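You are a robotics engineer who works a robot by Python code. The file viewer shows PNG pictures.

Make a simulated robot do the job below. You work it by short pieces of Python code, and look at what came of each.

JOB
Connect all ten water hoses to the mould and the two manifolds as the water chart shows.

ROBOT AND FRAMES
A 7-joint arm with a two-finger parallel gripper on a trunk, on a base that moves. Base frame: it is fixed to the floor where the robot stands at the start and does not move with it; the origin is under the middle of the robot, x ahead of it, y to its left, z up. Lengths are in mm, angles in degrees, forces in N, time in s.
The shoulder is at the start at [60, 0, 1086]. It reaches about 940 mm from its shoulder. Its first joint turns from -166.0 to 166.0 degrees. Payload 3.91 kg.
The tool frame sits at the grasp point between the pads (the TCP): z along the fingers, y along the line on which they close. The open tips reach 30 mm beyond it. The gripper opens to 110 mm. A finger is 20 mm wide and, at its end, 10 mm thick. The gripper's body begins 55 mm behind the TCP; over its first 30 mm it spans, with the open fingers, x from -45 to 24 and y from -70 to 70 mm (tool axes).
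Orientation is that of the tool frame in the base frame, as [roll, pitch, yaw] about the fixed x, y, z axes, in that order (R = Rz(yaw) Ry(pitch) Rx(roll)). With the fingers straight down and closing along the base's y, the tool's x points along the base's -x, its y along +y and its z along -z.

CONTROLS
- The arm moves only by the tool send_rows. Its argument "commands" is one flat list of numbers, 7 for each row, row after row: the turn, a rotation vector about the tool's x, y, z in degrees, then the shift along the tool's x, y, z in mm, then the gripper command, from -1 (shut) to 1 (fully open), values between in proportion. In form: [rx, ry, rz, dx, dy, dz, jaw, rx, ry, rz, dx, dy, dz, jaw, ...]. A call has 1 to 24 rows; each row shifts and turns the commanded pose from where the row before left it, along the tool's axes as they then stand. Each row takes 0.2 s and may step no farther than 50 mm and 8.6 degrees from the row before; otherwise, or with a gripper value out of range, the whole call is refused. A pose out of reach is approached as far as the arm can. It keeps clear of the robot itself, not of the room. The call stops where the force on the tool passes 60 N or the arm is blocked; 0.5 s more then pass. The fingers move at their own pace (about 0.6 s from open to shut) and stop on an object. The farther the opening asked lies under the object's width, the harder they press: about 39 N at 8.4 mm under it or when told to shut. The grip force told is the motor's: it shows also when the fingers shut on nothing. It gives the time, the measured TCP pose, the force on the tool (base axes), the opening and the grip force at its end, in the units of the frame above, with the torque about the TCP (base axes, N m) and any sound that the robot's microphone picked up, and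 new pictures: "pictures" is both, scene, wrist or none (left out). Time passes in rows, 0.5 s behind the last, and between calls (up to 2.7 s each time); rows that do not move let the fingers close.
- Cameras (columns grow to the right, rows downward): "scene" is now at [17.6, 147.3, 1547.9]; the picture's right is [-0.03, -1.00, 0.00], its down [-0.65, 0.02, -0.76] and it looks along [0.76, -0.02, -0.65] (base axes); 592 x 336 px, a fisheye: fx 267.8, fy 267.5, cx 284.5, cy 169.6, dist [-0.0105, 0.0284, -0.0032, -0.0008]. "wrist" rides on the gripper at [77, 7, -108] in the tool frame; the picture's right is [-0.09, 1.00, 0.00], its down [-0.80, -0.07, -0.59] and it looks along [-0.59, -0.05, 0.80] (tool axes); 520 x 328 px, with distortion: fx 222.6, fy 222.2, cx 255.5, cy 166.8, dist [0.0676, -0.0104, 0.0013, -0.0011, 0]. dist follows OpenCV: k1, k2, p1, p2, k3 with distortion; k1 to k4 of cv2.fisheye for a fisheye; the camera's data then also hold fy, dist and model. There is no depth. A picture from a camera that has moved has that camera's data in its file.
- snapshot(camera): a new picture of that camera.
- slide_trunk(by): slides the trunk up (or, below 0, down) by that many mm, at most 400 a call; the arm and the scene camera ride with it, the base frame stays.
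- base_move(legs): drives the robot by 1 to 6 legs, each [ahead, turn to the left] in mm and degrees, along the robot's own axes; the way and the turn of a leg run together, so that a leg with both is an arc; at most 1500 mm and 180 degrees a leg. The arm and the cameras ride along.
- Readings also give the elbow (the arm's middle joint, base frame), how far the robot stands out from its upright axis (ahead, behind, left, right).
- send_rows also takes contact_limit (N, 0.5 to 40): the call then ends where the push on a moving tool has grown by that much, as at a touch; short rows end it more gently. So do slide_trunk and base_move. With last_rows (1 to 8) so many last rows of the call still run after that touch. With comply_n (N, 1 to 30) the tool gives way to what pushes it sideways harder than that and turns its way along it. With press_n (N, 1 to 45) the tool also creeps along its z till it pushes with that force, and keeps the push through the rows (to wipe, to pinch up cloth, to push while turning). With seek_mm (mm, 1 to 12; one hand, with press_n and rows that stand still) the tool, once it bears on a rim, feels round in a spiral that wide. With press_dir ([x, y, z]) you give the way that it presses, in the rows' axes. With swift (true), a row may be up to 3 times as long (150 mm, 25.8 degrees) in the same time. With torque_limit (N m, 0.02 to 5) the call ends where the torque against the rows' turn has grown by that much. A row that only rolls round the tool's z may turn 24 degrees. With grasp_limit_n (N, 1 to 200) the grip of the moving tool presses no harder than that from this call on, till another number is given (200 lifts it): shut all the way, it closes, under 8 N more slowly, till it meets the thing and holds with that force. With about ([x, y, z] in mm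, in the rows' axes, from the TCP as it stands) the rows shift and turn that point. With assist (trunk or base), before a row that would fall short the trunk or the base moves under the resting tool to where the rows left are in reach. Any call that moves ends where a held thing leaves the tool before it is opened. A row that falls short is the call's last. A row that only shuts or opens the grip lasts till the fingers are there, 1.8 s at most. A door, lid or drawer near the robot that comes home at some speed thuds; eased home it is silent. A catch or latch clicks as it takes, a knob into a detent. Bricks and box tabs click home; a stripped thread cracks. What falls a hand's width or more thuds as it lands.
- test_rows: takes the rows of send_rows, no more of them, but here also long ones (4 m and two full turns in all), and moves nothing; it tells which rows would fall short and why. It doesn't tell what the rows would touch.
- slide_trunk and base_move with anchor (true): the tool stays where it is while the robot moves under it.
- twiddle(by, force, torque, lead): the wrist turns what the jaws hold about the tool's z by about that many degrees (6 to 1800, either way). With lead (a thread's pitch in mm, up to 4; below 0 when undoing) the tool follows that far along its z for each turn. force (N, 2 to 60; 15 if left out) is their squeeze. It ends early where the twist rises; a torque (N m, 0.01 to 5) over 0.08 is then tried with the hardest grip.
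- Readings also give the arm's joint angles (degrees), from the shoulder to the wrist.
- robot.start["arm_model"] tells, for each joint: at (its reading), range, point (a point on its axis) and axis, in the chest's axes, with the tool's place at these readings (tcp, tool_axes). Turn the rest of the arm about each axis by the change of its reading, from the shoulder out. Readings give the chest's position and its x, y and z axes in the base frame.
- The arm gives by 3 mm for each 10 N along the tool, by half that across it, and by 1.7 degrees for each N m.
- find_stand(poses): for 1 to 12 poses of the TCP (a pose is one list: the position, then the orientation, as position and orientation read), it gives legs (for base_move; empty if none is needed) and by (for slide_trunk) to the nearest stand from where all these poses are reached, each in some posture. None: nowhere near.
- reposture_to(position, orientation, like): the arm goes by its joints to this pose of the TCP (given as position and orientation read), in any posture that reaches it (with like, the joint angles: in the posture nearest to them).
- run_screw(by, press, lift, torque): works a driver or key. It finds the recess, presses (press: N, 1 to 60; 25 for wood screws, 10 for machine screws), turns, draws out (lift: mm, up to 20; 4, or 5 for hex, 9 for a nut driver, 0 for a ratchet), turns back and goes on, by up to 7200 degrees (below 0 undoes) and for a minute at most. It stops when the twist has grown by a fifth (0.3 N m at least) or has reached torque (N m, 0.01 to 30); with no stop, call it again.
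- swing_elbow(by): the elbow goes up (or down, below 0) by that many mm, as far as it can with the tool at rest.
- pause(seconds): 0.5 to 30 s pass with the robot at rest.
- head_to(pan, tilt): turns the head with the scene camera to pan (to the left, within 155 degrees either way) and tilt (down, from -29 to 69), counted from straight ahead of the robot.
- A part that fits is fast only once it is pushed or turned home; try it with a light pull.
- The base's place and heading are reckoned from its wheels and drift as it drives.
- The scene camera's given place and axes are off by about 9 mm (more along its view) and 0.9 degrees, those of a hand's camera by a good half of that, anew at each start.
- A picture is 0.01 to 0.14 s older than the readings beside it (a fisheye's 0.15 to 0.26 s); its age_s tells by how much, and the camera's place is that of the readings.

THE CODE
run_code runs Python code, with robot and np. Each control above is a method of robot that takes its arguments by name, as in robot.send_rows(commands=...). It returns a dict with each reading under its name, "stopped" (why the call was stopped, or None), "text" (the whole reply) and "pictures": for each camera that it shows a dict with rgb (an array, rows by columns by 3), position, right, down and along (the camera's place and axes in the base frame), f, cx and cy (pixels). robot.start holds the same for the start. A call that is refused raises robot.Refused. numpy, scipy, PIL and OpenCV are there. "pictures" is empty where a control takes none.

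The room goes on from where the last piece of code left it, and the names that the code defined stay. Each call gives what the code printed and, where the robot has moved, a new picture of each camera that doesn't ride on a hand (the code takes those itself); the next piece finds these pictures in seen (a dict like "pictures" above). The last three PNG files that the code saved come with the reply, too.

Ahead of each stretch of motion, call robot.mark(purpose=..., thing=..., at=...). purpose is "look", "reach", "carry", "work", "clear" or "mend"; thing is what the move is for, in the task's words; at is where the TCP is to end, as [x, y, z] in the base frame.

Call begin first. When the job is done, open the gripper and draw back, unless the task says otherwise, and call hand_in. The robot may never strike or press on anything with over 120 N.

Request:
begin()

```text
The code runs in /workdir/runs/start0.
t: 0.0
position: [333.8, -143.7, 1285.2]
orientation: [180.0, 0.0, -180.0]
contact_force: [0.0, 0.3, -0.6]
ft_torque: [0.02, 0.0, 0.01]
opening: 110.2
gripper_force: 0.0
joint angles: [37.4, -12.2, 7.9, 104.2, 1.7, 87.9, -29.7]
elbow: [27.4, 32.9, 1466.3]
trunk travel left (down, up): [-531.0, 79.0]
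robot x, y, heading: [2.3, 2.1, 0.2]
stands out: [387.0, 250.0, 258.0, 258.0]
chest position: [0.2, -0.0, 1085.7]
chest axes: [[1.0, 0.0, 0.0], [0.0, 1.0, -0.0001], [0.0, 0.0001, 1.0]]
head pan, tilt: [-1.7, 40.8]
at 0 s; pictures: scene
```

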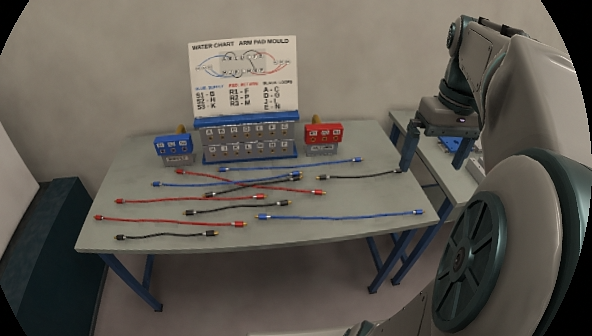

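```python
import cv2, json
from PIL import Image
print({k:(v if k not in('pictures',) else None) for k,v in robot.start.items()})
s=robot.snapshot(camera='scene')
p=s['pictures']['scene']
print({k:v for k,v in p.items() if k!='rgb'})
def save(im,name,scale=1,crop=None):
    if crop is not None:
        x0,y0,x1,y1=crop; im=im[y0:y1,x0:x1]
    im=cv2.resize(im,None,fx=scale,fy=scale,interpolation=cv2.INTER_CUBIC)
    Image.fromarray(im).save(name)
save(p['rgb'],'a.png',4,(70,20,450,270))
w=robot.snapshot(camera='wrist')
pw=w['pictures']['wrist']
print({k:v for k,v in pw.items() if k!='rgb'})
save(pw['rgb'],'b.png',2)
```

```text
{'stopped': None, 'text': 't: 0.0\nposition: [333.8, -143.7, 1285.2]\norientation: [180.0, 0.0, -180.0]\ncontact_force: [0.0, 0.3, -0.6]\nft_torque: [0.02, 0.0, 0.01]\nopening: 110.2\ngripper_force: 0.0\njoint angles: [37.4, -12.2, 7.9, 104.2, 1.7, 87.9, -29.7]\nelbow: [27.4, 32.9, 1466.3]\ntrunk travel left (down, up): [-531.0, 79.0]\nrobot x, y, heading: [2.3, 2.1, 0.2]\nstands out: [387.0, 250.0, 258.0, 258.0]\nchest position: [0.2, -0.0, 1085.7]\nchest axes: [[1.0, 0.0, 0.0], [0.0, 1.0, -0.0001], [0.0, 0.0001, 1.0]]\nhead pan, tilt: [-1.7, 40.8]', 't': 0.0, 'position': [333.8, -143.7, 1285.2], 'orientation': [180.0, 0.0, -180.0], 'contact_force': [0.0, 0.3, -0.6], 'ft_torque': [0.02, 0.0, 0.01], 'opening': 110.2, 'gripper_force': 0.0, 'joint angles': [37.4, -12.2, 7.9, 104.2, 1.7, 87.9, -29.7], 'elbow': [27.4, 32.9, 1466.3], 'trunk travel left (down, up)': [-531.0, 79.0], 'robot x, y, heading': [2.3, 2.1, 0.2], 'stands out': [387.0, 250.0, 258.0, 258.0], 'chest position': [0.2, -0.0, 1085.7], 'chest axes': [[1.0, 0.0, 0.0], [0.0, 1.0, -0.0001], [0.0, 0.0001, 1.0]], 'head pan, tilt': [-1.7, 40.8], 'pictures': None, 'arm_model': {'at': [37.42,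 -12.19, 7.93, 104.19, 1.67, 87.89, -29.75], 'range': [[-164.0, 164.0], [-84.0, 118.0], [-147.0, 147.0], [2.0, 147.0], [-164.0, 164.0], [-115.0, 115.0], [-172.0, 172.0]], 'point': [[60.0, 0.0, -159.9], [60.0, -0.1, 0.1], [40.9, 14.6, 111.5], [28.5, 30.6, 379.4], [127.4, -24.6, 413.0], [333.9, -142.6, 404.3], [334.0, -142.6, 334.3]], 'axis': [[0.0, 0.0001, -1.0], [0.6077, 0.7942, 0.0], [-0.1678, 0.1283, 0.9774], [0.4948, 0.8685, -0.0291], [0.8677, -0.4956, -0.0368], [0.496, 0.8683, 0.0], [0.0001, 0.0, -1.0]], 'slides': [False, False, False, False, False, False, False], 'tcp': [334.0, -142.6, 199.3], 'tool_axes': [[-1.0, -0.0002, -0.0001], [-0.0002, 1.0, 0.0], [0.0001, 0.0, -1.0]]}}
{'position': array([  17.6,  147.3, 1547.9]), 'right': array([-3.040e-02, -9.995e-01,  1.000e-04]), 'down': array([-0.6532,  0.0198, -0.7569]), 'along': array([ 0.7565, -0.0231, -0.6535]), 'f': 267.8, 'cx': 284.5, 'cy': 169.6, 'fy': 267.5, 'dist': array([-0.0105,  0.0284, -0.0032, -0.0008]), 'model': 'fisheye', 'age_s': 0.218}
{'position': array([ 256.2, -135.8, 1393.6]), 'right': array([8.660e-02, 9.962e-01, 1.000e-04]), 'down': array([ 0.8008, -0.0696,  0.595 ]), 'along': array([ 0.5927, -0.0514, -0.8038]), 'f': 222.6, 'cx': 255.5, 'cy': 166.8, 'fy': 222.2, 'dist': array([ 0.0676, -0.0104,  0.0013, -0.0011,  0.    ]), 'model': 'radial', 'age_s': 0.066}
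at 0 s; pictures: a.png, b.png
```

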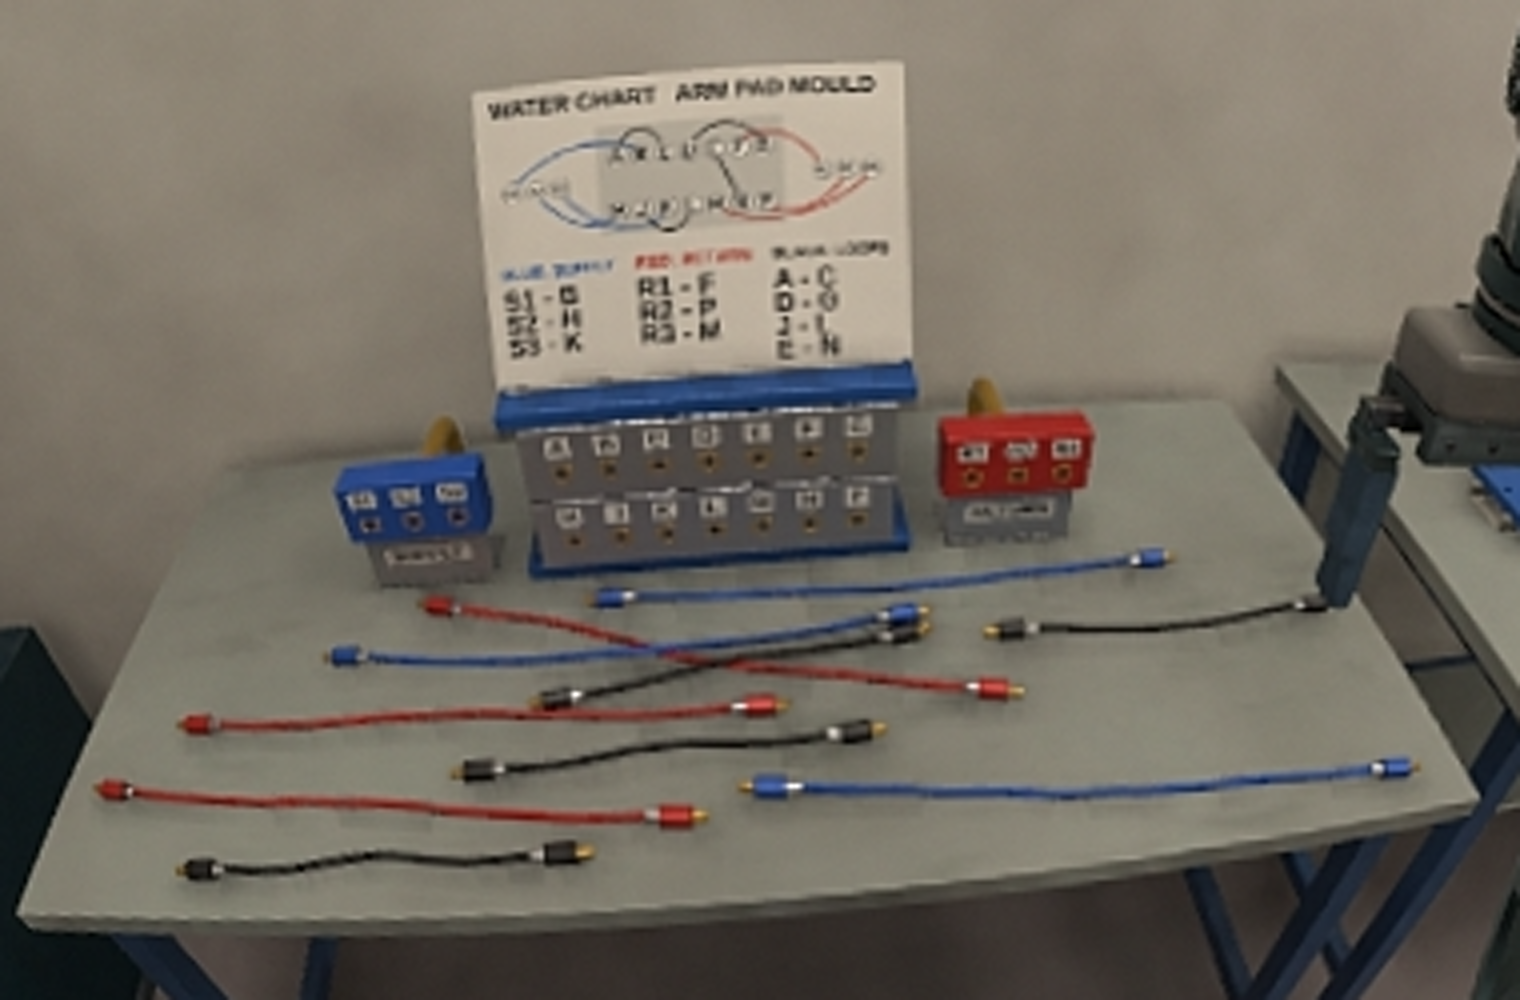

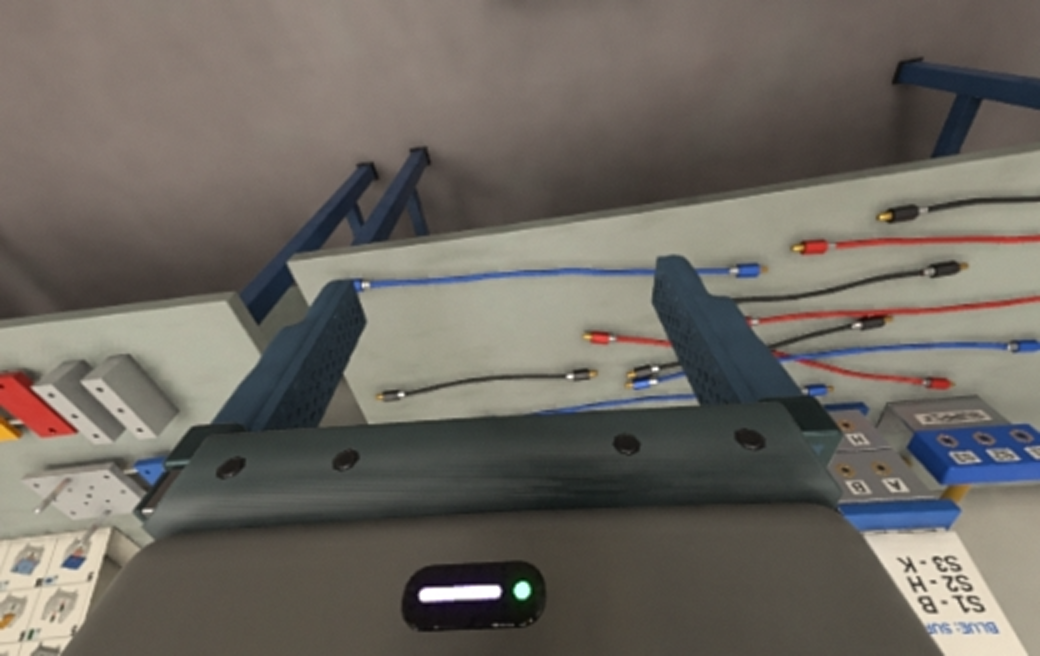

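```python
def snap(cam,n=1):
    ims=[];
    for i in range(n):
        p=robot.snapshot(camera=cam)['pictures'][cam]; ims.append(p['rgb'].astype(np.float32))
    p=dict(p); p['rgb']=np.clip(np.mean(ims,0)+.5,0,255).astype(np.uint8); return p
def Kmat(p): return np.array([[p['f'],0,p['cx']],[0,p['fy'],p['cy']],[0,0,1.]])
def Rcam(p):
    R=np.stack([p['right'],p['down'],p['along']],1); u,s,vt=np.linalg.svd(R); return u@vt
def ray(p,uv):
    uv=np.array(uv,float).reshape(-1,1,2)
    if p['model']=='fisheye': n=cv2.fisheye.undistortPoints(uv,Kmat(p),np.array(p['dist'],float))
    else: n=cv2.undistortPointsIter(uv,Kmat(p),np.array(p['dist'],float),None,None,(3,50,1e-9))
    n=n.reshape(-1,2); d=np.c_[n,np.ones(len(n))]@Rcam(p).T
    d/=np.linalg.norm(d,axis=1)[:,None]
    return d if len(d)>1 else d[0]
def proj(p,X):
    X=np.array(X,float).reshape(-1,3); c=(X-p['position'])@Rcam(p)
    if p['model']=='fisheye': uv,_=cv2.fisheye.projectPoints(c.reshape(-1,1,3),np.zeros(3),np.zeros(3),Kmat(p),np.array(p['dist'],float))
    else: uv,_=cv2.projectPoints(c.reshape(-1,1,3),np.zeros(3),np.zeros(3),Kmat(p),np.array(p['dist'],float))
    uv=uv.reshape(-1,2); return uv if len(uv)>1 else uv[0]
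def onz(p,uv,z):
    d=np.atleast_2d(ray(p,uv)); t=(z-p['position'][2])/d[:,2]; X=p['position']+d*t[:,None]; return X if len(X)>1 else X[0]
def tri(obs):
    A=np.zeros((3,3));b=np.zeros(3)
    for p,uv in obs:
        d=ray(p,uv);M=np.eye(3)-np.outer(d,d);A+=M;b+=M@p['position']
    X=np.linalg.solve(A,b)
    return X,[np.round(proj(p,X)-uv,1) for p,uv in obs]
np.set_printoptions(precision=1,suppress=True,linewidth=160)
S0=snap('scene',12); W0=snap('wrist',8)
def savegrid(im,name,scale,crop,step=10):
    x0,y0,x1,y1=crop
    o=cv2.resize(im[y0:y1,x0:x1],None,fx=scale,fy=scale,interpolation=cv2.INTER_CUBIC).copy()
    for x in range((x0+step-1)//step*step,x1,step):
        X=int((x-x0+.5)*scale); cv2.line(o,(X,0),(X,8),(255,255,0),1); cv2.putText(o,str(x),(X-12,20),0,.4,(255,255,0),1)
    for y in range((y0+step-1)//step*step,y1,step):
        Y=int((y-y0+.5)*scale); cv2.line(o,(0,Y),(8,Y),(255,255,0),1); cv2.putText(o,str(y),(10,Y+4),0,.4,(255,255,0),1)
    Image.fromarray(o).save(name)
savegrid(S0['rgb'],'a.png',10,(180,30,310,125))
savegrid(S0['rgb'],'b.png',8,(145,110,355,185))
savegrid(W0['rgb'],'c.png',4,(140,60,520,328),20)
```

```text
at 0 s; pictures: a.png, b.png, c.png
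```

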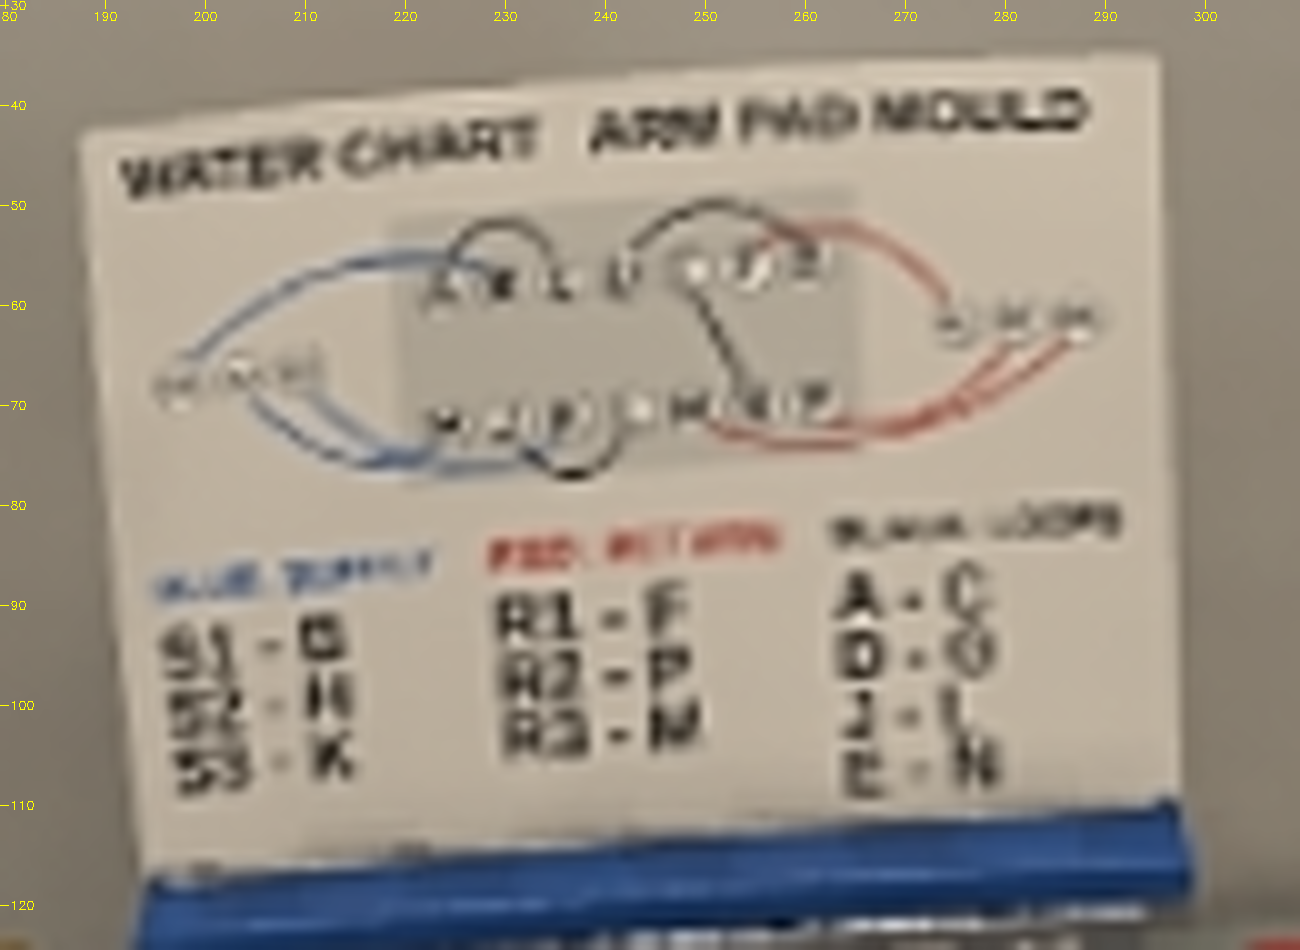

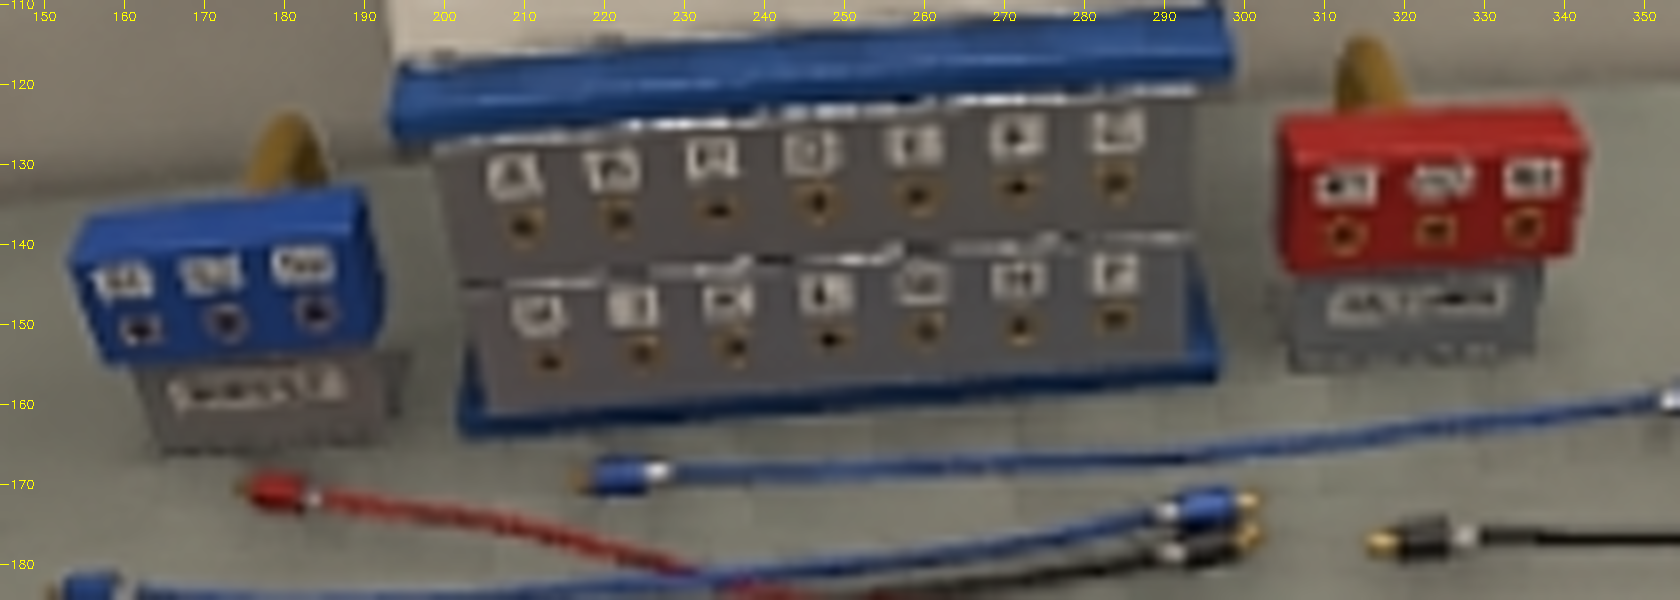

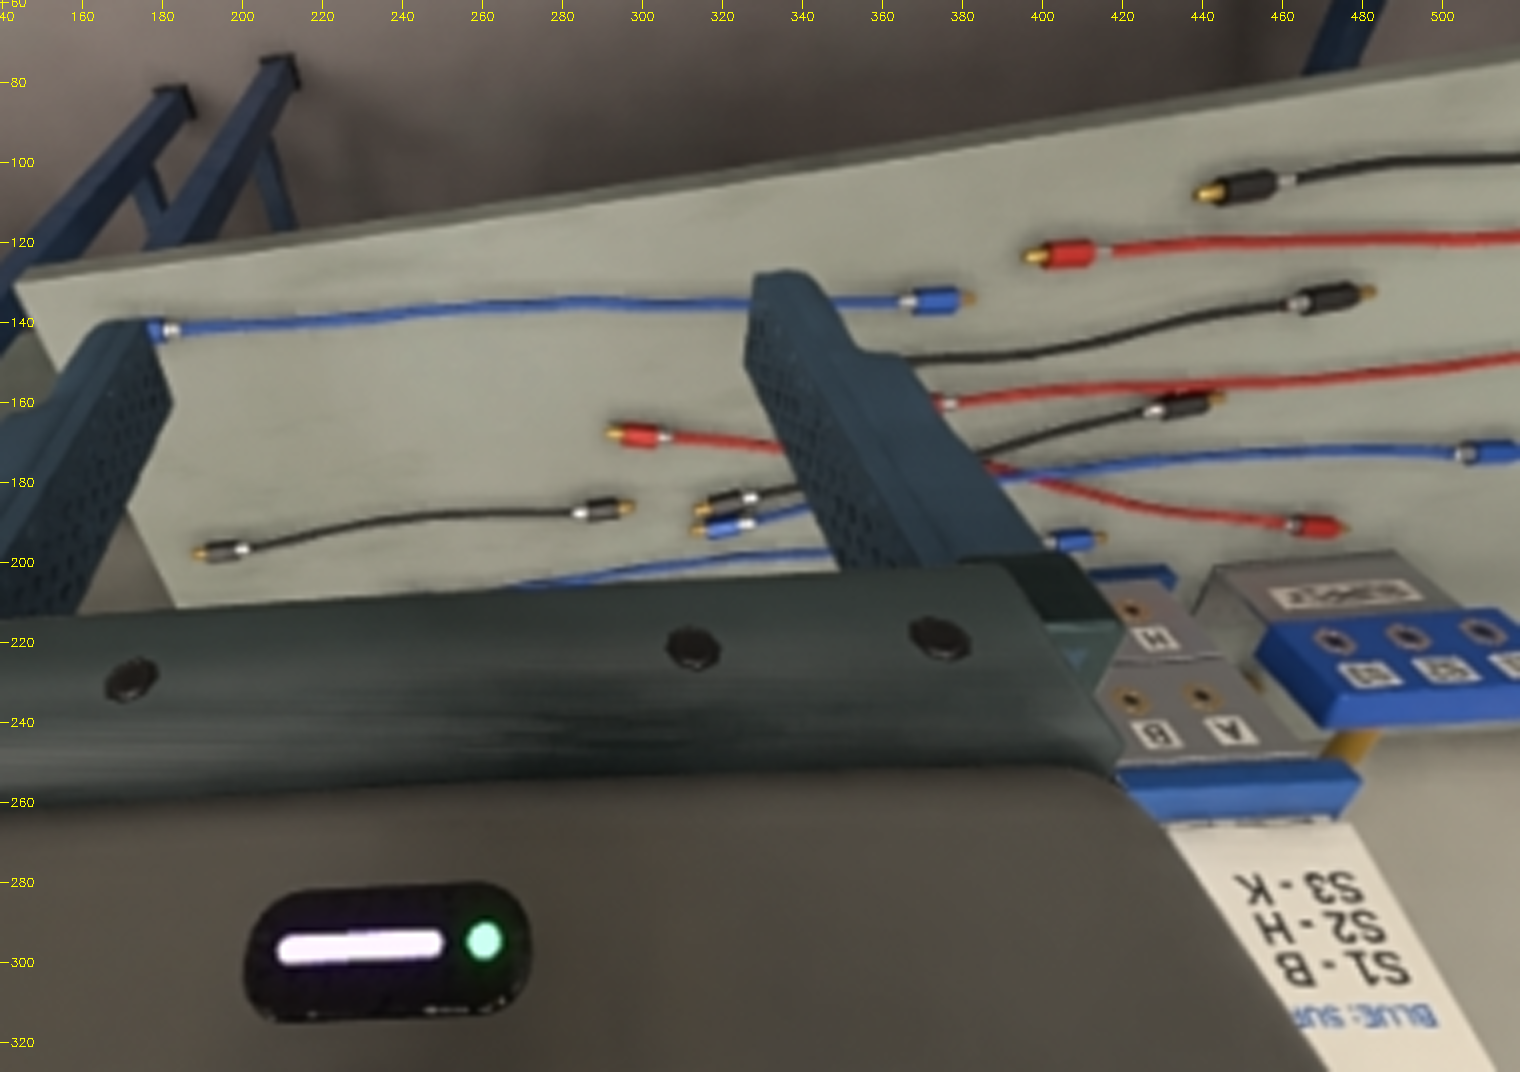

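```python
savegrid(S0['rgb'],'a.png',7,(70,150,260,260))
savegrid(S0['rgb'],'b.png',7,(240,145,450,240))
pairs={'A':((209.6,137.3),(439.5,233)),'B':((221.6,136.4),(422,234)),'H':((212.8,154.3),(422,211.3)),
'S1':((161.7,150.4),(510,217)),'S2':((172.5,149.6),(491.3,218.2)),'S3':((183.5,148.3),(472.5,219.2)),
'blk_ferr':((327,176.3),(284.2,187.3)),'blueA_f':((290,173.3),(325.8,190)),'blkA_f':((290.7,178.3),(326.5,183.5)),'bluefar_f':((226.2,168),(402,194.5)),'redfar':((183,171.5),(462.5,190.2))}
for k,(a,b) in pairs.items(): print(k,*tri([(S0,a),(W0,b)]))
```

```text
A [985.2 449.2 891.7] [array([0.4, 3.2]), array([2. , 4.4])]
B [989.2 394.6 891.2] [array([0.4, 3.3]), array([1.9, 4.4])]
H [983.5 448.9 795.7] [array([0.6, 3.4]), array([2. , 4.2])]
S1 [966.4 692.7 845.9] [array([0.4, 2.7]), array([2.1, 3.7])]
S2 [969.7 637.1 845.6] [array([0.4, 2.6]), array([2. , 3.6])]
S3 [976.  582.8 844.1] [array([0.4, 3. ]), array([2.1, 4. ])]
blk_ferr [849.8 -69.  763.2] [array([1.6, 3.9]), array([2. , 4.4])]
blueA_f [882.8  91.5 756.3] [array([1.2, 3.8]), array([1.8, 4.2])]
blkA_f [845.6  89.8 760.5] [array([1.3, 3.9]), array([2. , 4.4])]
bluefar_f [926.  380.9 758.4] [array([0.8, 3.5]), array([2. , 4.1])]
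redfar [922.2 593.8 750.2] [array([0.5, 2.7]), array([1.8, 3.4])]
at 0 s; pictures: a.png, b.png
```

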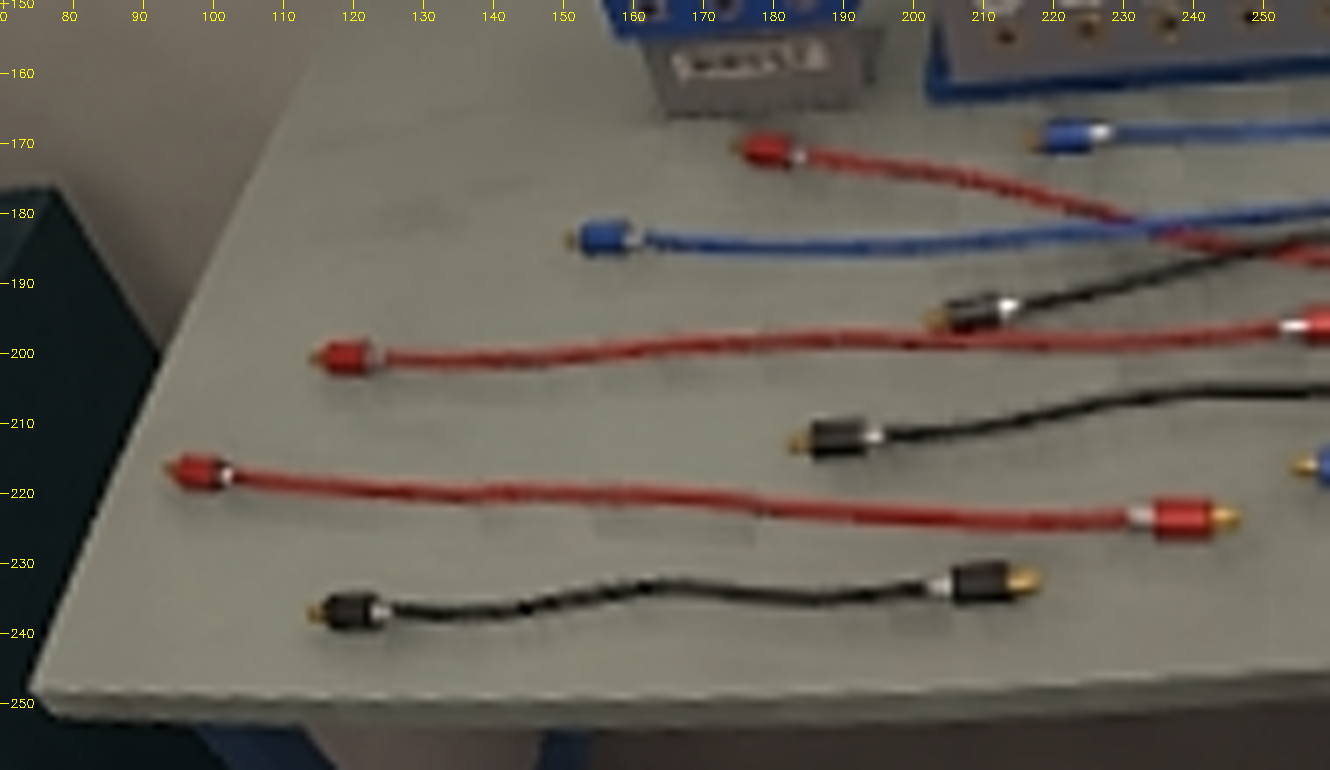

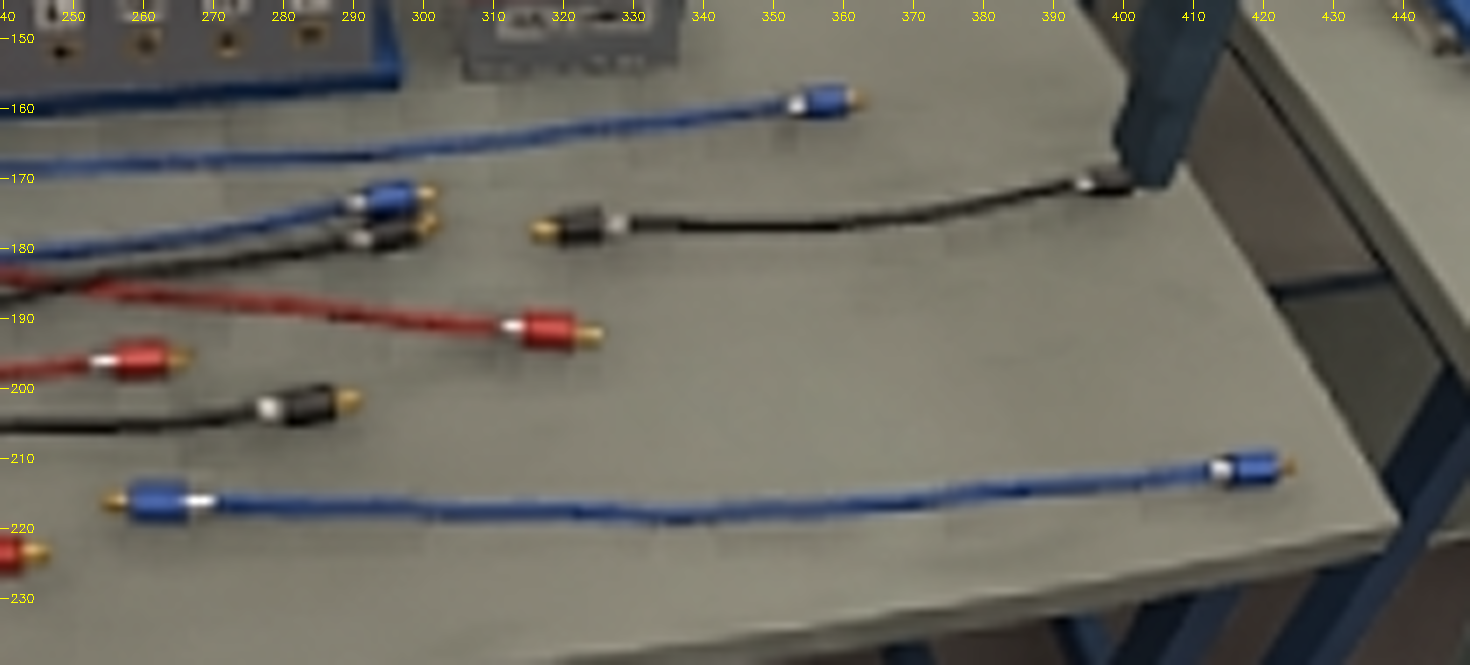

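```python
Z=756
H={'K1':[(113.5,237),(124,237),(140,237),(165,233),(185,235),(203.5,233),(218,232)],
'R1':[(93,216.5),(102,217),(135,220),(175,221),(210,224),(232,223),(246.5,223.3)],
'K2':[(182,213),(194,211.5),(215,210),(240,205),(265,205),(277.5,202.6),(291,201.3)],
'R2':[(113.5,200.5),(123,200.5),(150,200),(190,197.5),(230,198.3),(254,196),(266.5,195.4)],
'K3':[(202,195),(213,193),(235,188),(255,184),(275,181),(290.7,178.3),(302,176.3)],
'B1':[(150,183.7),(160,183.5),(190,184.6),(232,182),(265,178.5),(290,173.3),(302,171.7)],
'R3':[(174,170.4),(183,171.5),(205,175),(232,182),(270,187),(312,191),(325.3,192)],
'B2':[(216,169),(226,168),(260,167.3),(300,165.6),(330,162),(353,159.3),(363.5,158.4)],
'K4':[(315,177),(327,176.3),(345,176.6),(365,176),(380,174),(394,170.8),(403,169.7)],
'B3':[(254,216),(268,216),(300,217.3),(335,218),(380,215),(413.5,211.3),(424.5,211)]}
for k,v in H.items():
    X=onz(S0,v,Z); print(k,X[0,:2],X[-1,:2],'len',np.linalg.norm(np.diff(X,axis=0),axis=1).sum().round())
print('table',onz(S0,[(73.5,248),(250,245),(439,218.5),(125,137),(375,119)],Z-11))
print('mould base',onz(S0,[(201.8,164),(296.3,157)],Z-11))
print('blue base',onz(S0,[(164,166),(192,164.5)],Z-11),'red',onz(S0,[(305.5,155.5),(336,153.5)],Z-11))
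```

```text
K1 [542.1 815.8] [590.4 374.5] len 446.0
R1 [641.  979.8] [631.6 270.5] len 710.0
K2 [680.4 538.2] [739.6  99.3] len 445.0
R2 [741.7 907.2] [775.1 197.8] len 711.0
K3 [781.1 471.6] [886.8  43.7] len 441.0
B1 [852.9 747.1] [917.5  41.2] len 713.0
R3 [944.5 648.3] [786.4 -46.2] len 714.0
B2 [948.2 437. ] [1006.8 -271.2] len 712.0
K4 [880.4 -13.4] [ 916.2 -455. ] len 445.0
B3 [666.8 243.9] [ 650.3 -460.3] len 705.0
table [[ 472.6 1014.7  745. ]
 [ 541.3  253.7  745. ]
 [ 611.1 -523.7  745. ]
 [1290.  1108.   745. ]
 [1417.2 -464.9  745. ]]
mould base [[1001.   519.9  745. ]
 [1039.1   58.8  745. ]]
blue base [[993.  722.  745. ]
 [999.  570.5 745. ]] red [[1049.8   12.8  745. ]
 [1062.7 -142.5  745. ]]
at 0 s; pictures: none, as the robot has not moved
```

```python
robot.mark(purpose='look',thing='table and hoses',at=[333.8,-143.7,1285.2])
r=robot.head_to(pan=0,tilt=55)
print(r['text'])
S1=snap('scene',8)
save(S1['rgb'],'a.png',2.5)
```

```text
t: 1.2
position: [333.8, -143.7, 1285.2]
orientation: [180.0, 0.0, -180.0]
contact_force: [-0.2, -0.4, -0.3]
ft_torque: [-0.01, 0.01, 0.02]
opening: 110.2
gripper_force: 0.1
joint angles: [37.4, -12.2, 7.9, 104.2, 1.7, 87.9, -29.7]
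elbow: [27.4, 32.9, 1466.3]
trunk travel left (down, up): [-531.0, 79.0]
robot x, y, heading: [2.3, 2.1, 0.2]
stands out: [387.0, 250.0, 258.0, 258.0]
chest position: [0.2, -0.0, 1085.7]
chest axes: [[1.0, 0.0, 0.0], [0.0, 1.0, -0.0001], [0.0, 0.0001, 1.0]]
head pan, tilt: [-0.1, 55.1]
at 1 s; pictures: scene, a.png
```

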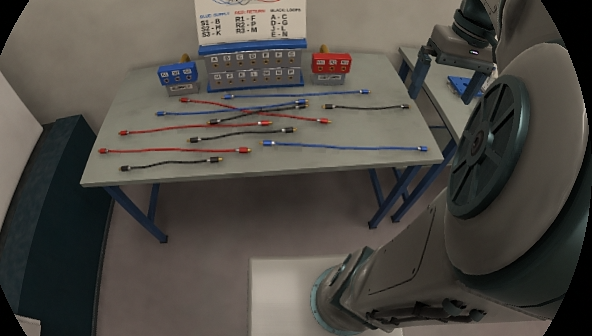

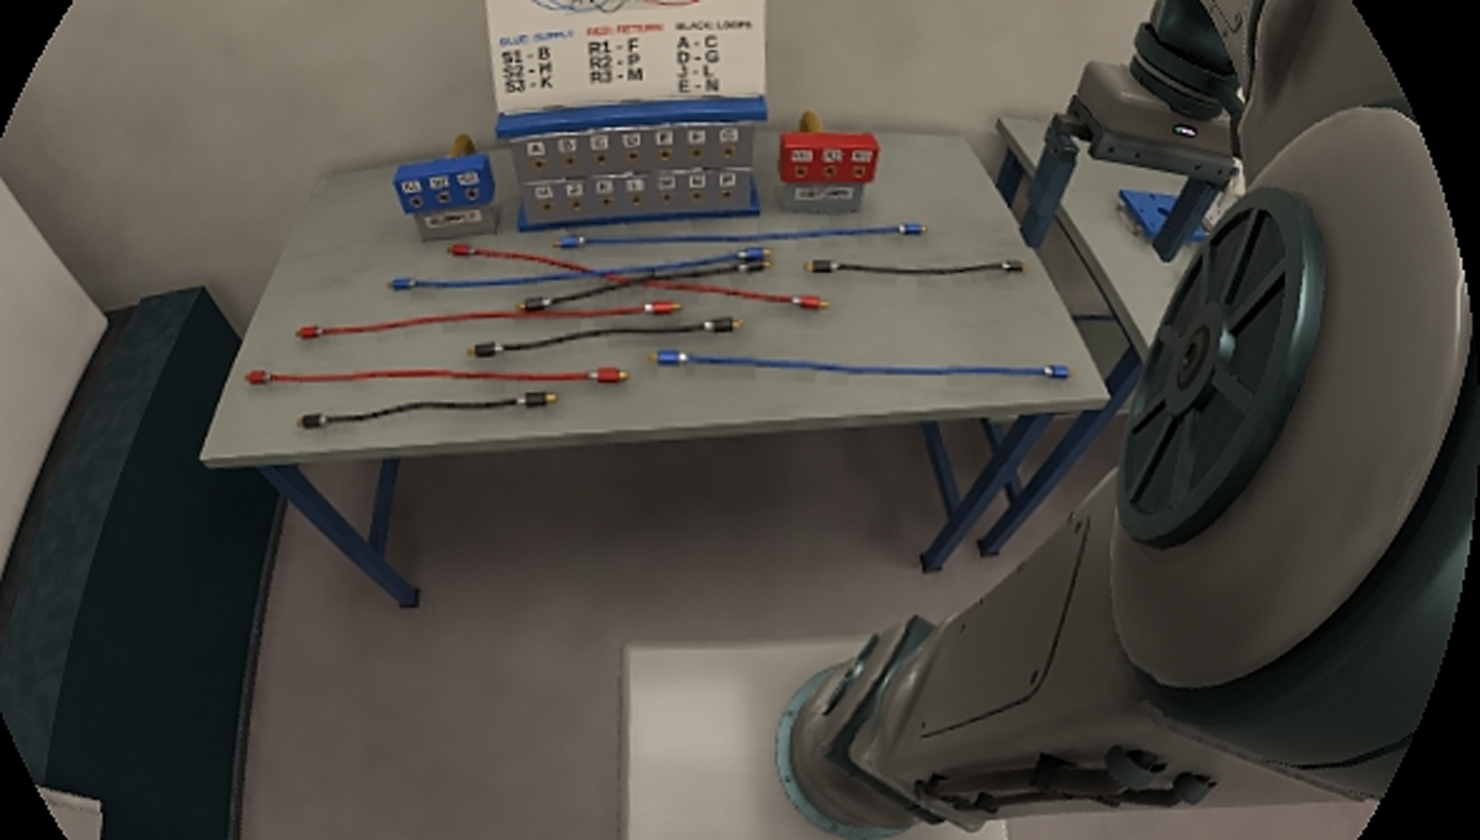

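```python
print(S1['position'],S1['along'])
for z in (926,880,700,400,250): print(z,onz(S1,[(250,259),(345,255),(249,335),(402,330)],z))
print('table',onz(S1,[(80.5,183.5),(443,160)],745))
print('feet',onz(S1,[(164,240),(372,226)],0))
```

```text
[   2.8  150.  1526.2] [ 0.6 -0.  -0.8]
926 [[ 171.1  229.   926. ]
 [ 178.2    8.4  926. ]
 [  -4.3  224.9  926. ]
 [ -13.7 -111.1  926. ]]
880 [[ 184.   235.1  880. ]
 [ 191.6   -2.4  880. ]
 [  -4.9  230.7  880. ]
 [ -14.9 -131.1  880. ]]
700 [[ 234.5  258.8  700. ]
 [ 244.2  -44.9  700. ]
 [  -7.   253.1  700. ]
 [ -19.9 -209.4  700. ]]
400 [[ 318.6  298.3  400. ]
 [ 331.8 -115.7  400. ]
 [ -10.6  290.6  400. ]
 [ -28.1 -339.9  400. ]]
250 [[ 360.7  318.   250. ]
 [ 375.7 -151.   250. ]
 [ -12.4  309.3  250. ]
 [ -32.2 -405.2  250. ]]
table [[ 477.3 1016.1  745. ]
 [ 596.2 -510.8  745. ]]
feet [[ 521.7  917.2    0. ]
 [ 630.7 -406.3    0. ]]
at 1 s; pictures: none, as the robot has not moved
```

```python
robot.mark(purpose='reach',thing='stand before the mould',at=[585,100,1285])
r=robot.base_move(legs=[[0,54.5],[203,0],[122,-50],[28,0]])
print(r['text'])
S2=snap('scene',8); W2=snap('wrist',6)
save(S2['rgb'],'a.png',2.5); save(W2['rgb'],'b.png',2.5)
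```

```text
t: 8.6
position: [590.7, 130.2, 1285.0]
orientation: [-180.0, 0.0, -173.8]
contact_force: [-0.4, 0.1, 0.5]
ft_torque: [0.01, 0.02, 0.04]
opening: 110.2
gripper_force: 0.0
joint angles: [37.4, -12.2, 7.9, 104.2, 1.7, 87.9, -29.8]
elbow: [269.4, 270.9, 1470.5]
trunk travel left (down, up): [-531.0, 79.0]
robot x, y, heading: [242.5, 236.8, 6.1]
stands out: [387.0, 254.0, 258.0, 258.0]
chest position: [243.2, 236.7, 1085.3]
chest axes: [[0.9944, 0.106, -0.0002], [-0.106, 0.9944, 0.0], [0.0002, 0.0001, 1.0]]
head pan, tilt: [-0.1, 55.1]
at 9 s; pictures: scene, a.png, b.png
```

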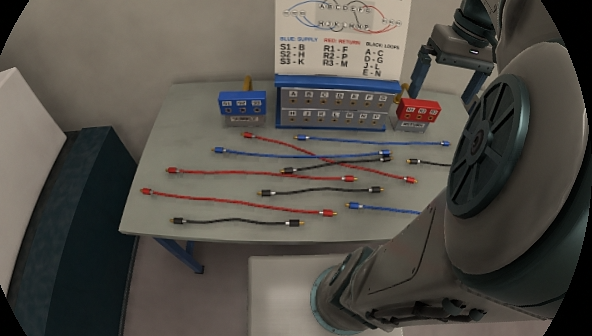

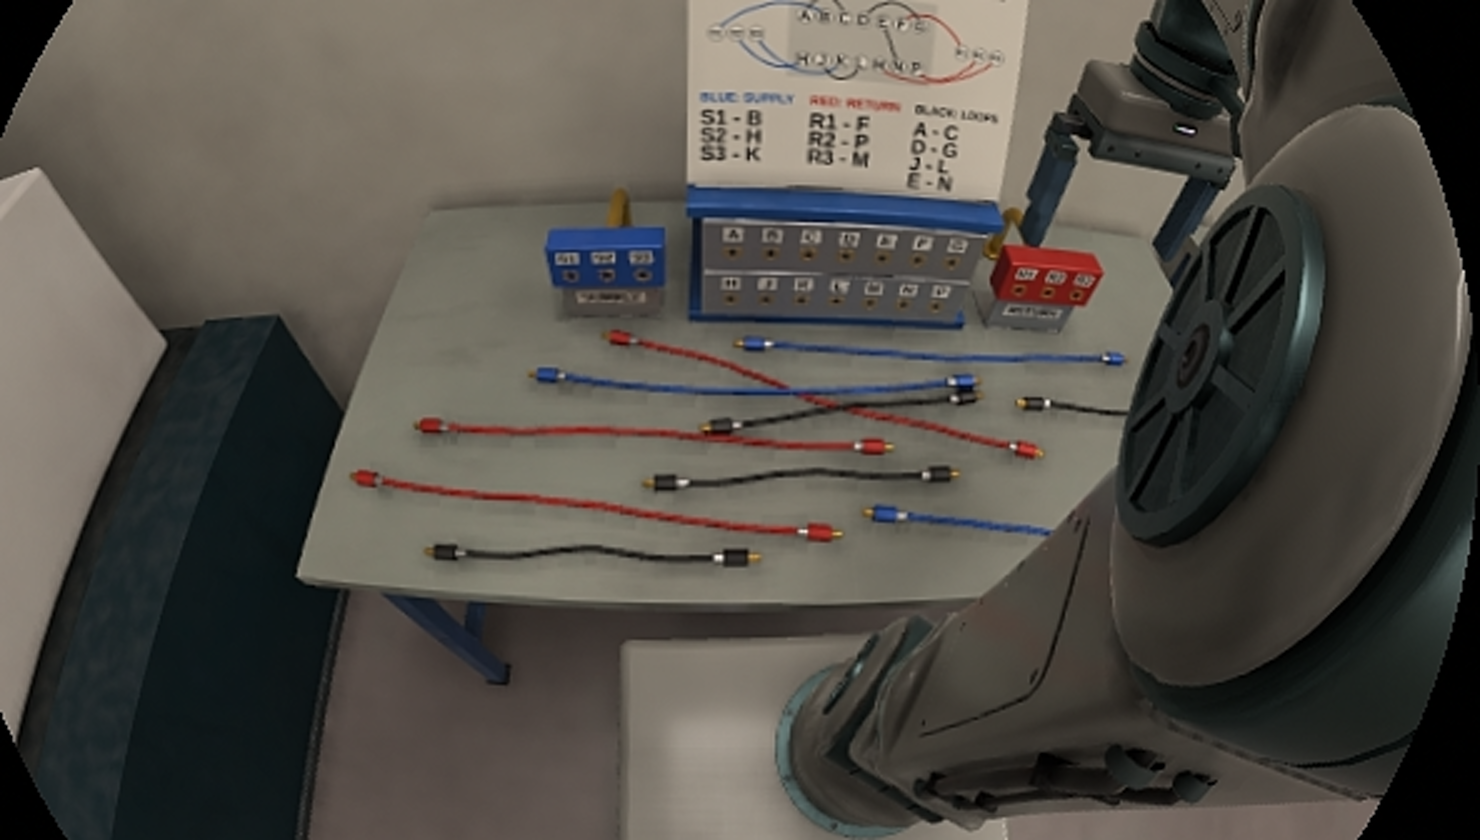

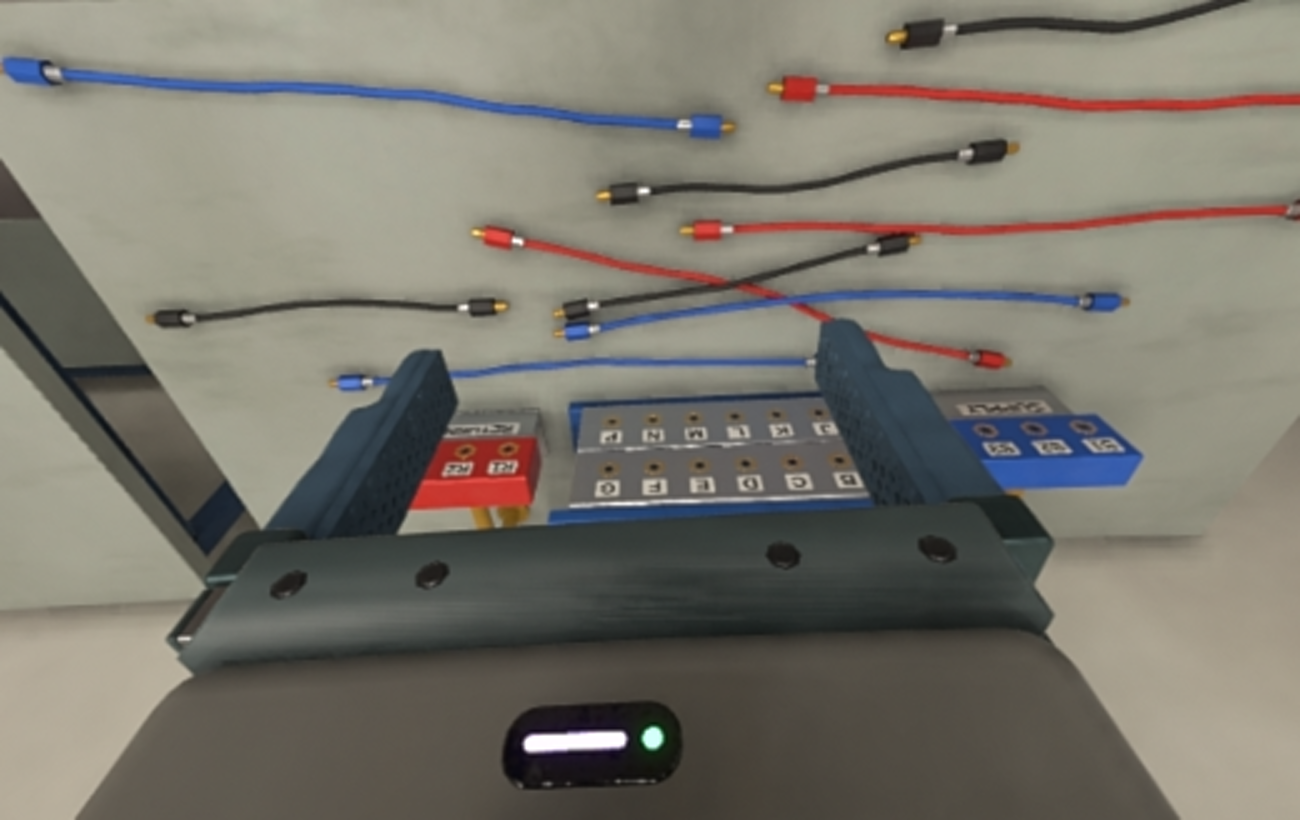

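```python
savegrid(S2['rgb'],'a.png',7,(210,70,450,145))
savegrid(W2['rgb'][:, :],'b.png',5,(160,140,460,215))
savegrid(W2['rgb'][:, :],'c.png',4,(120,0,520,170),20)
```

```text
at 9 s; pictures: a.png, b.png, c.png
```

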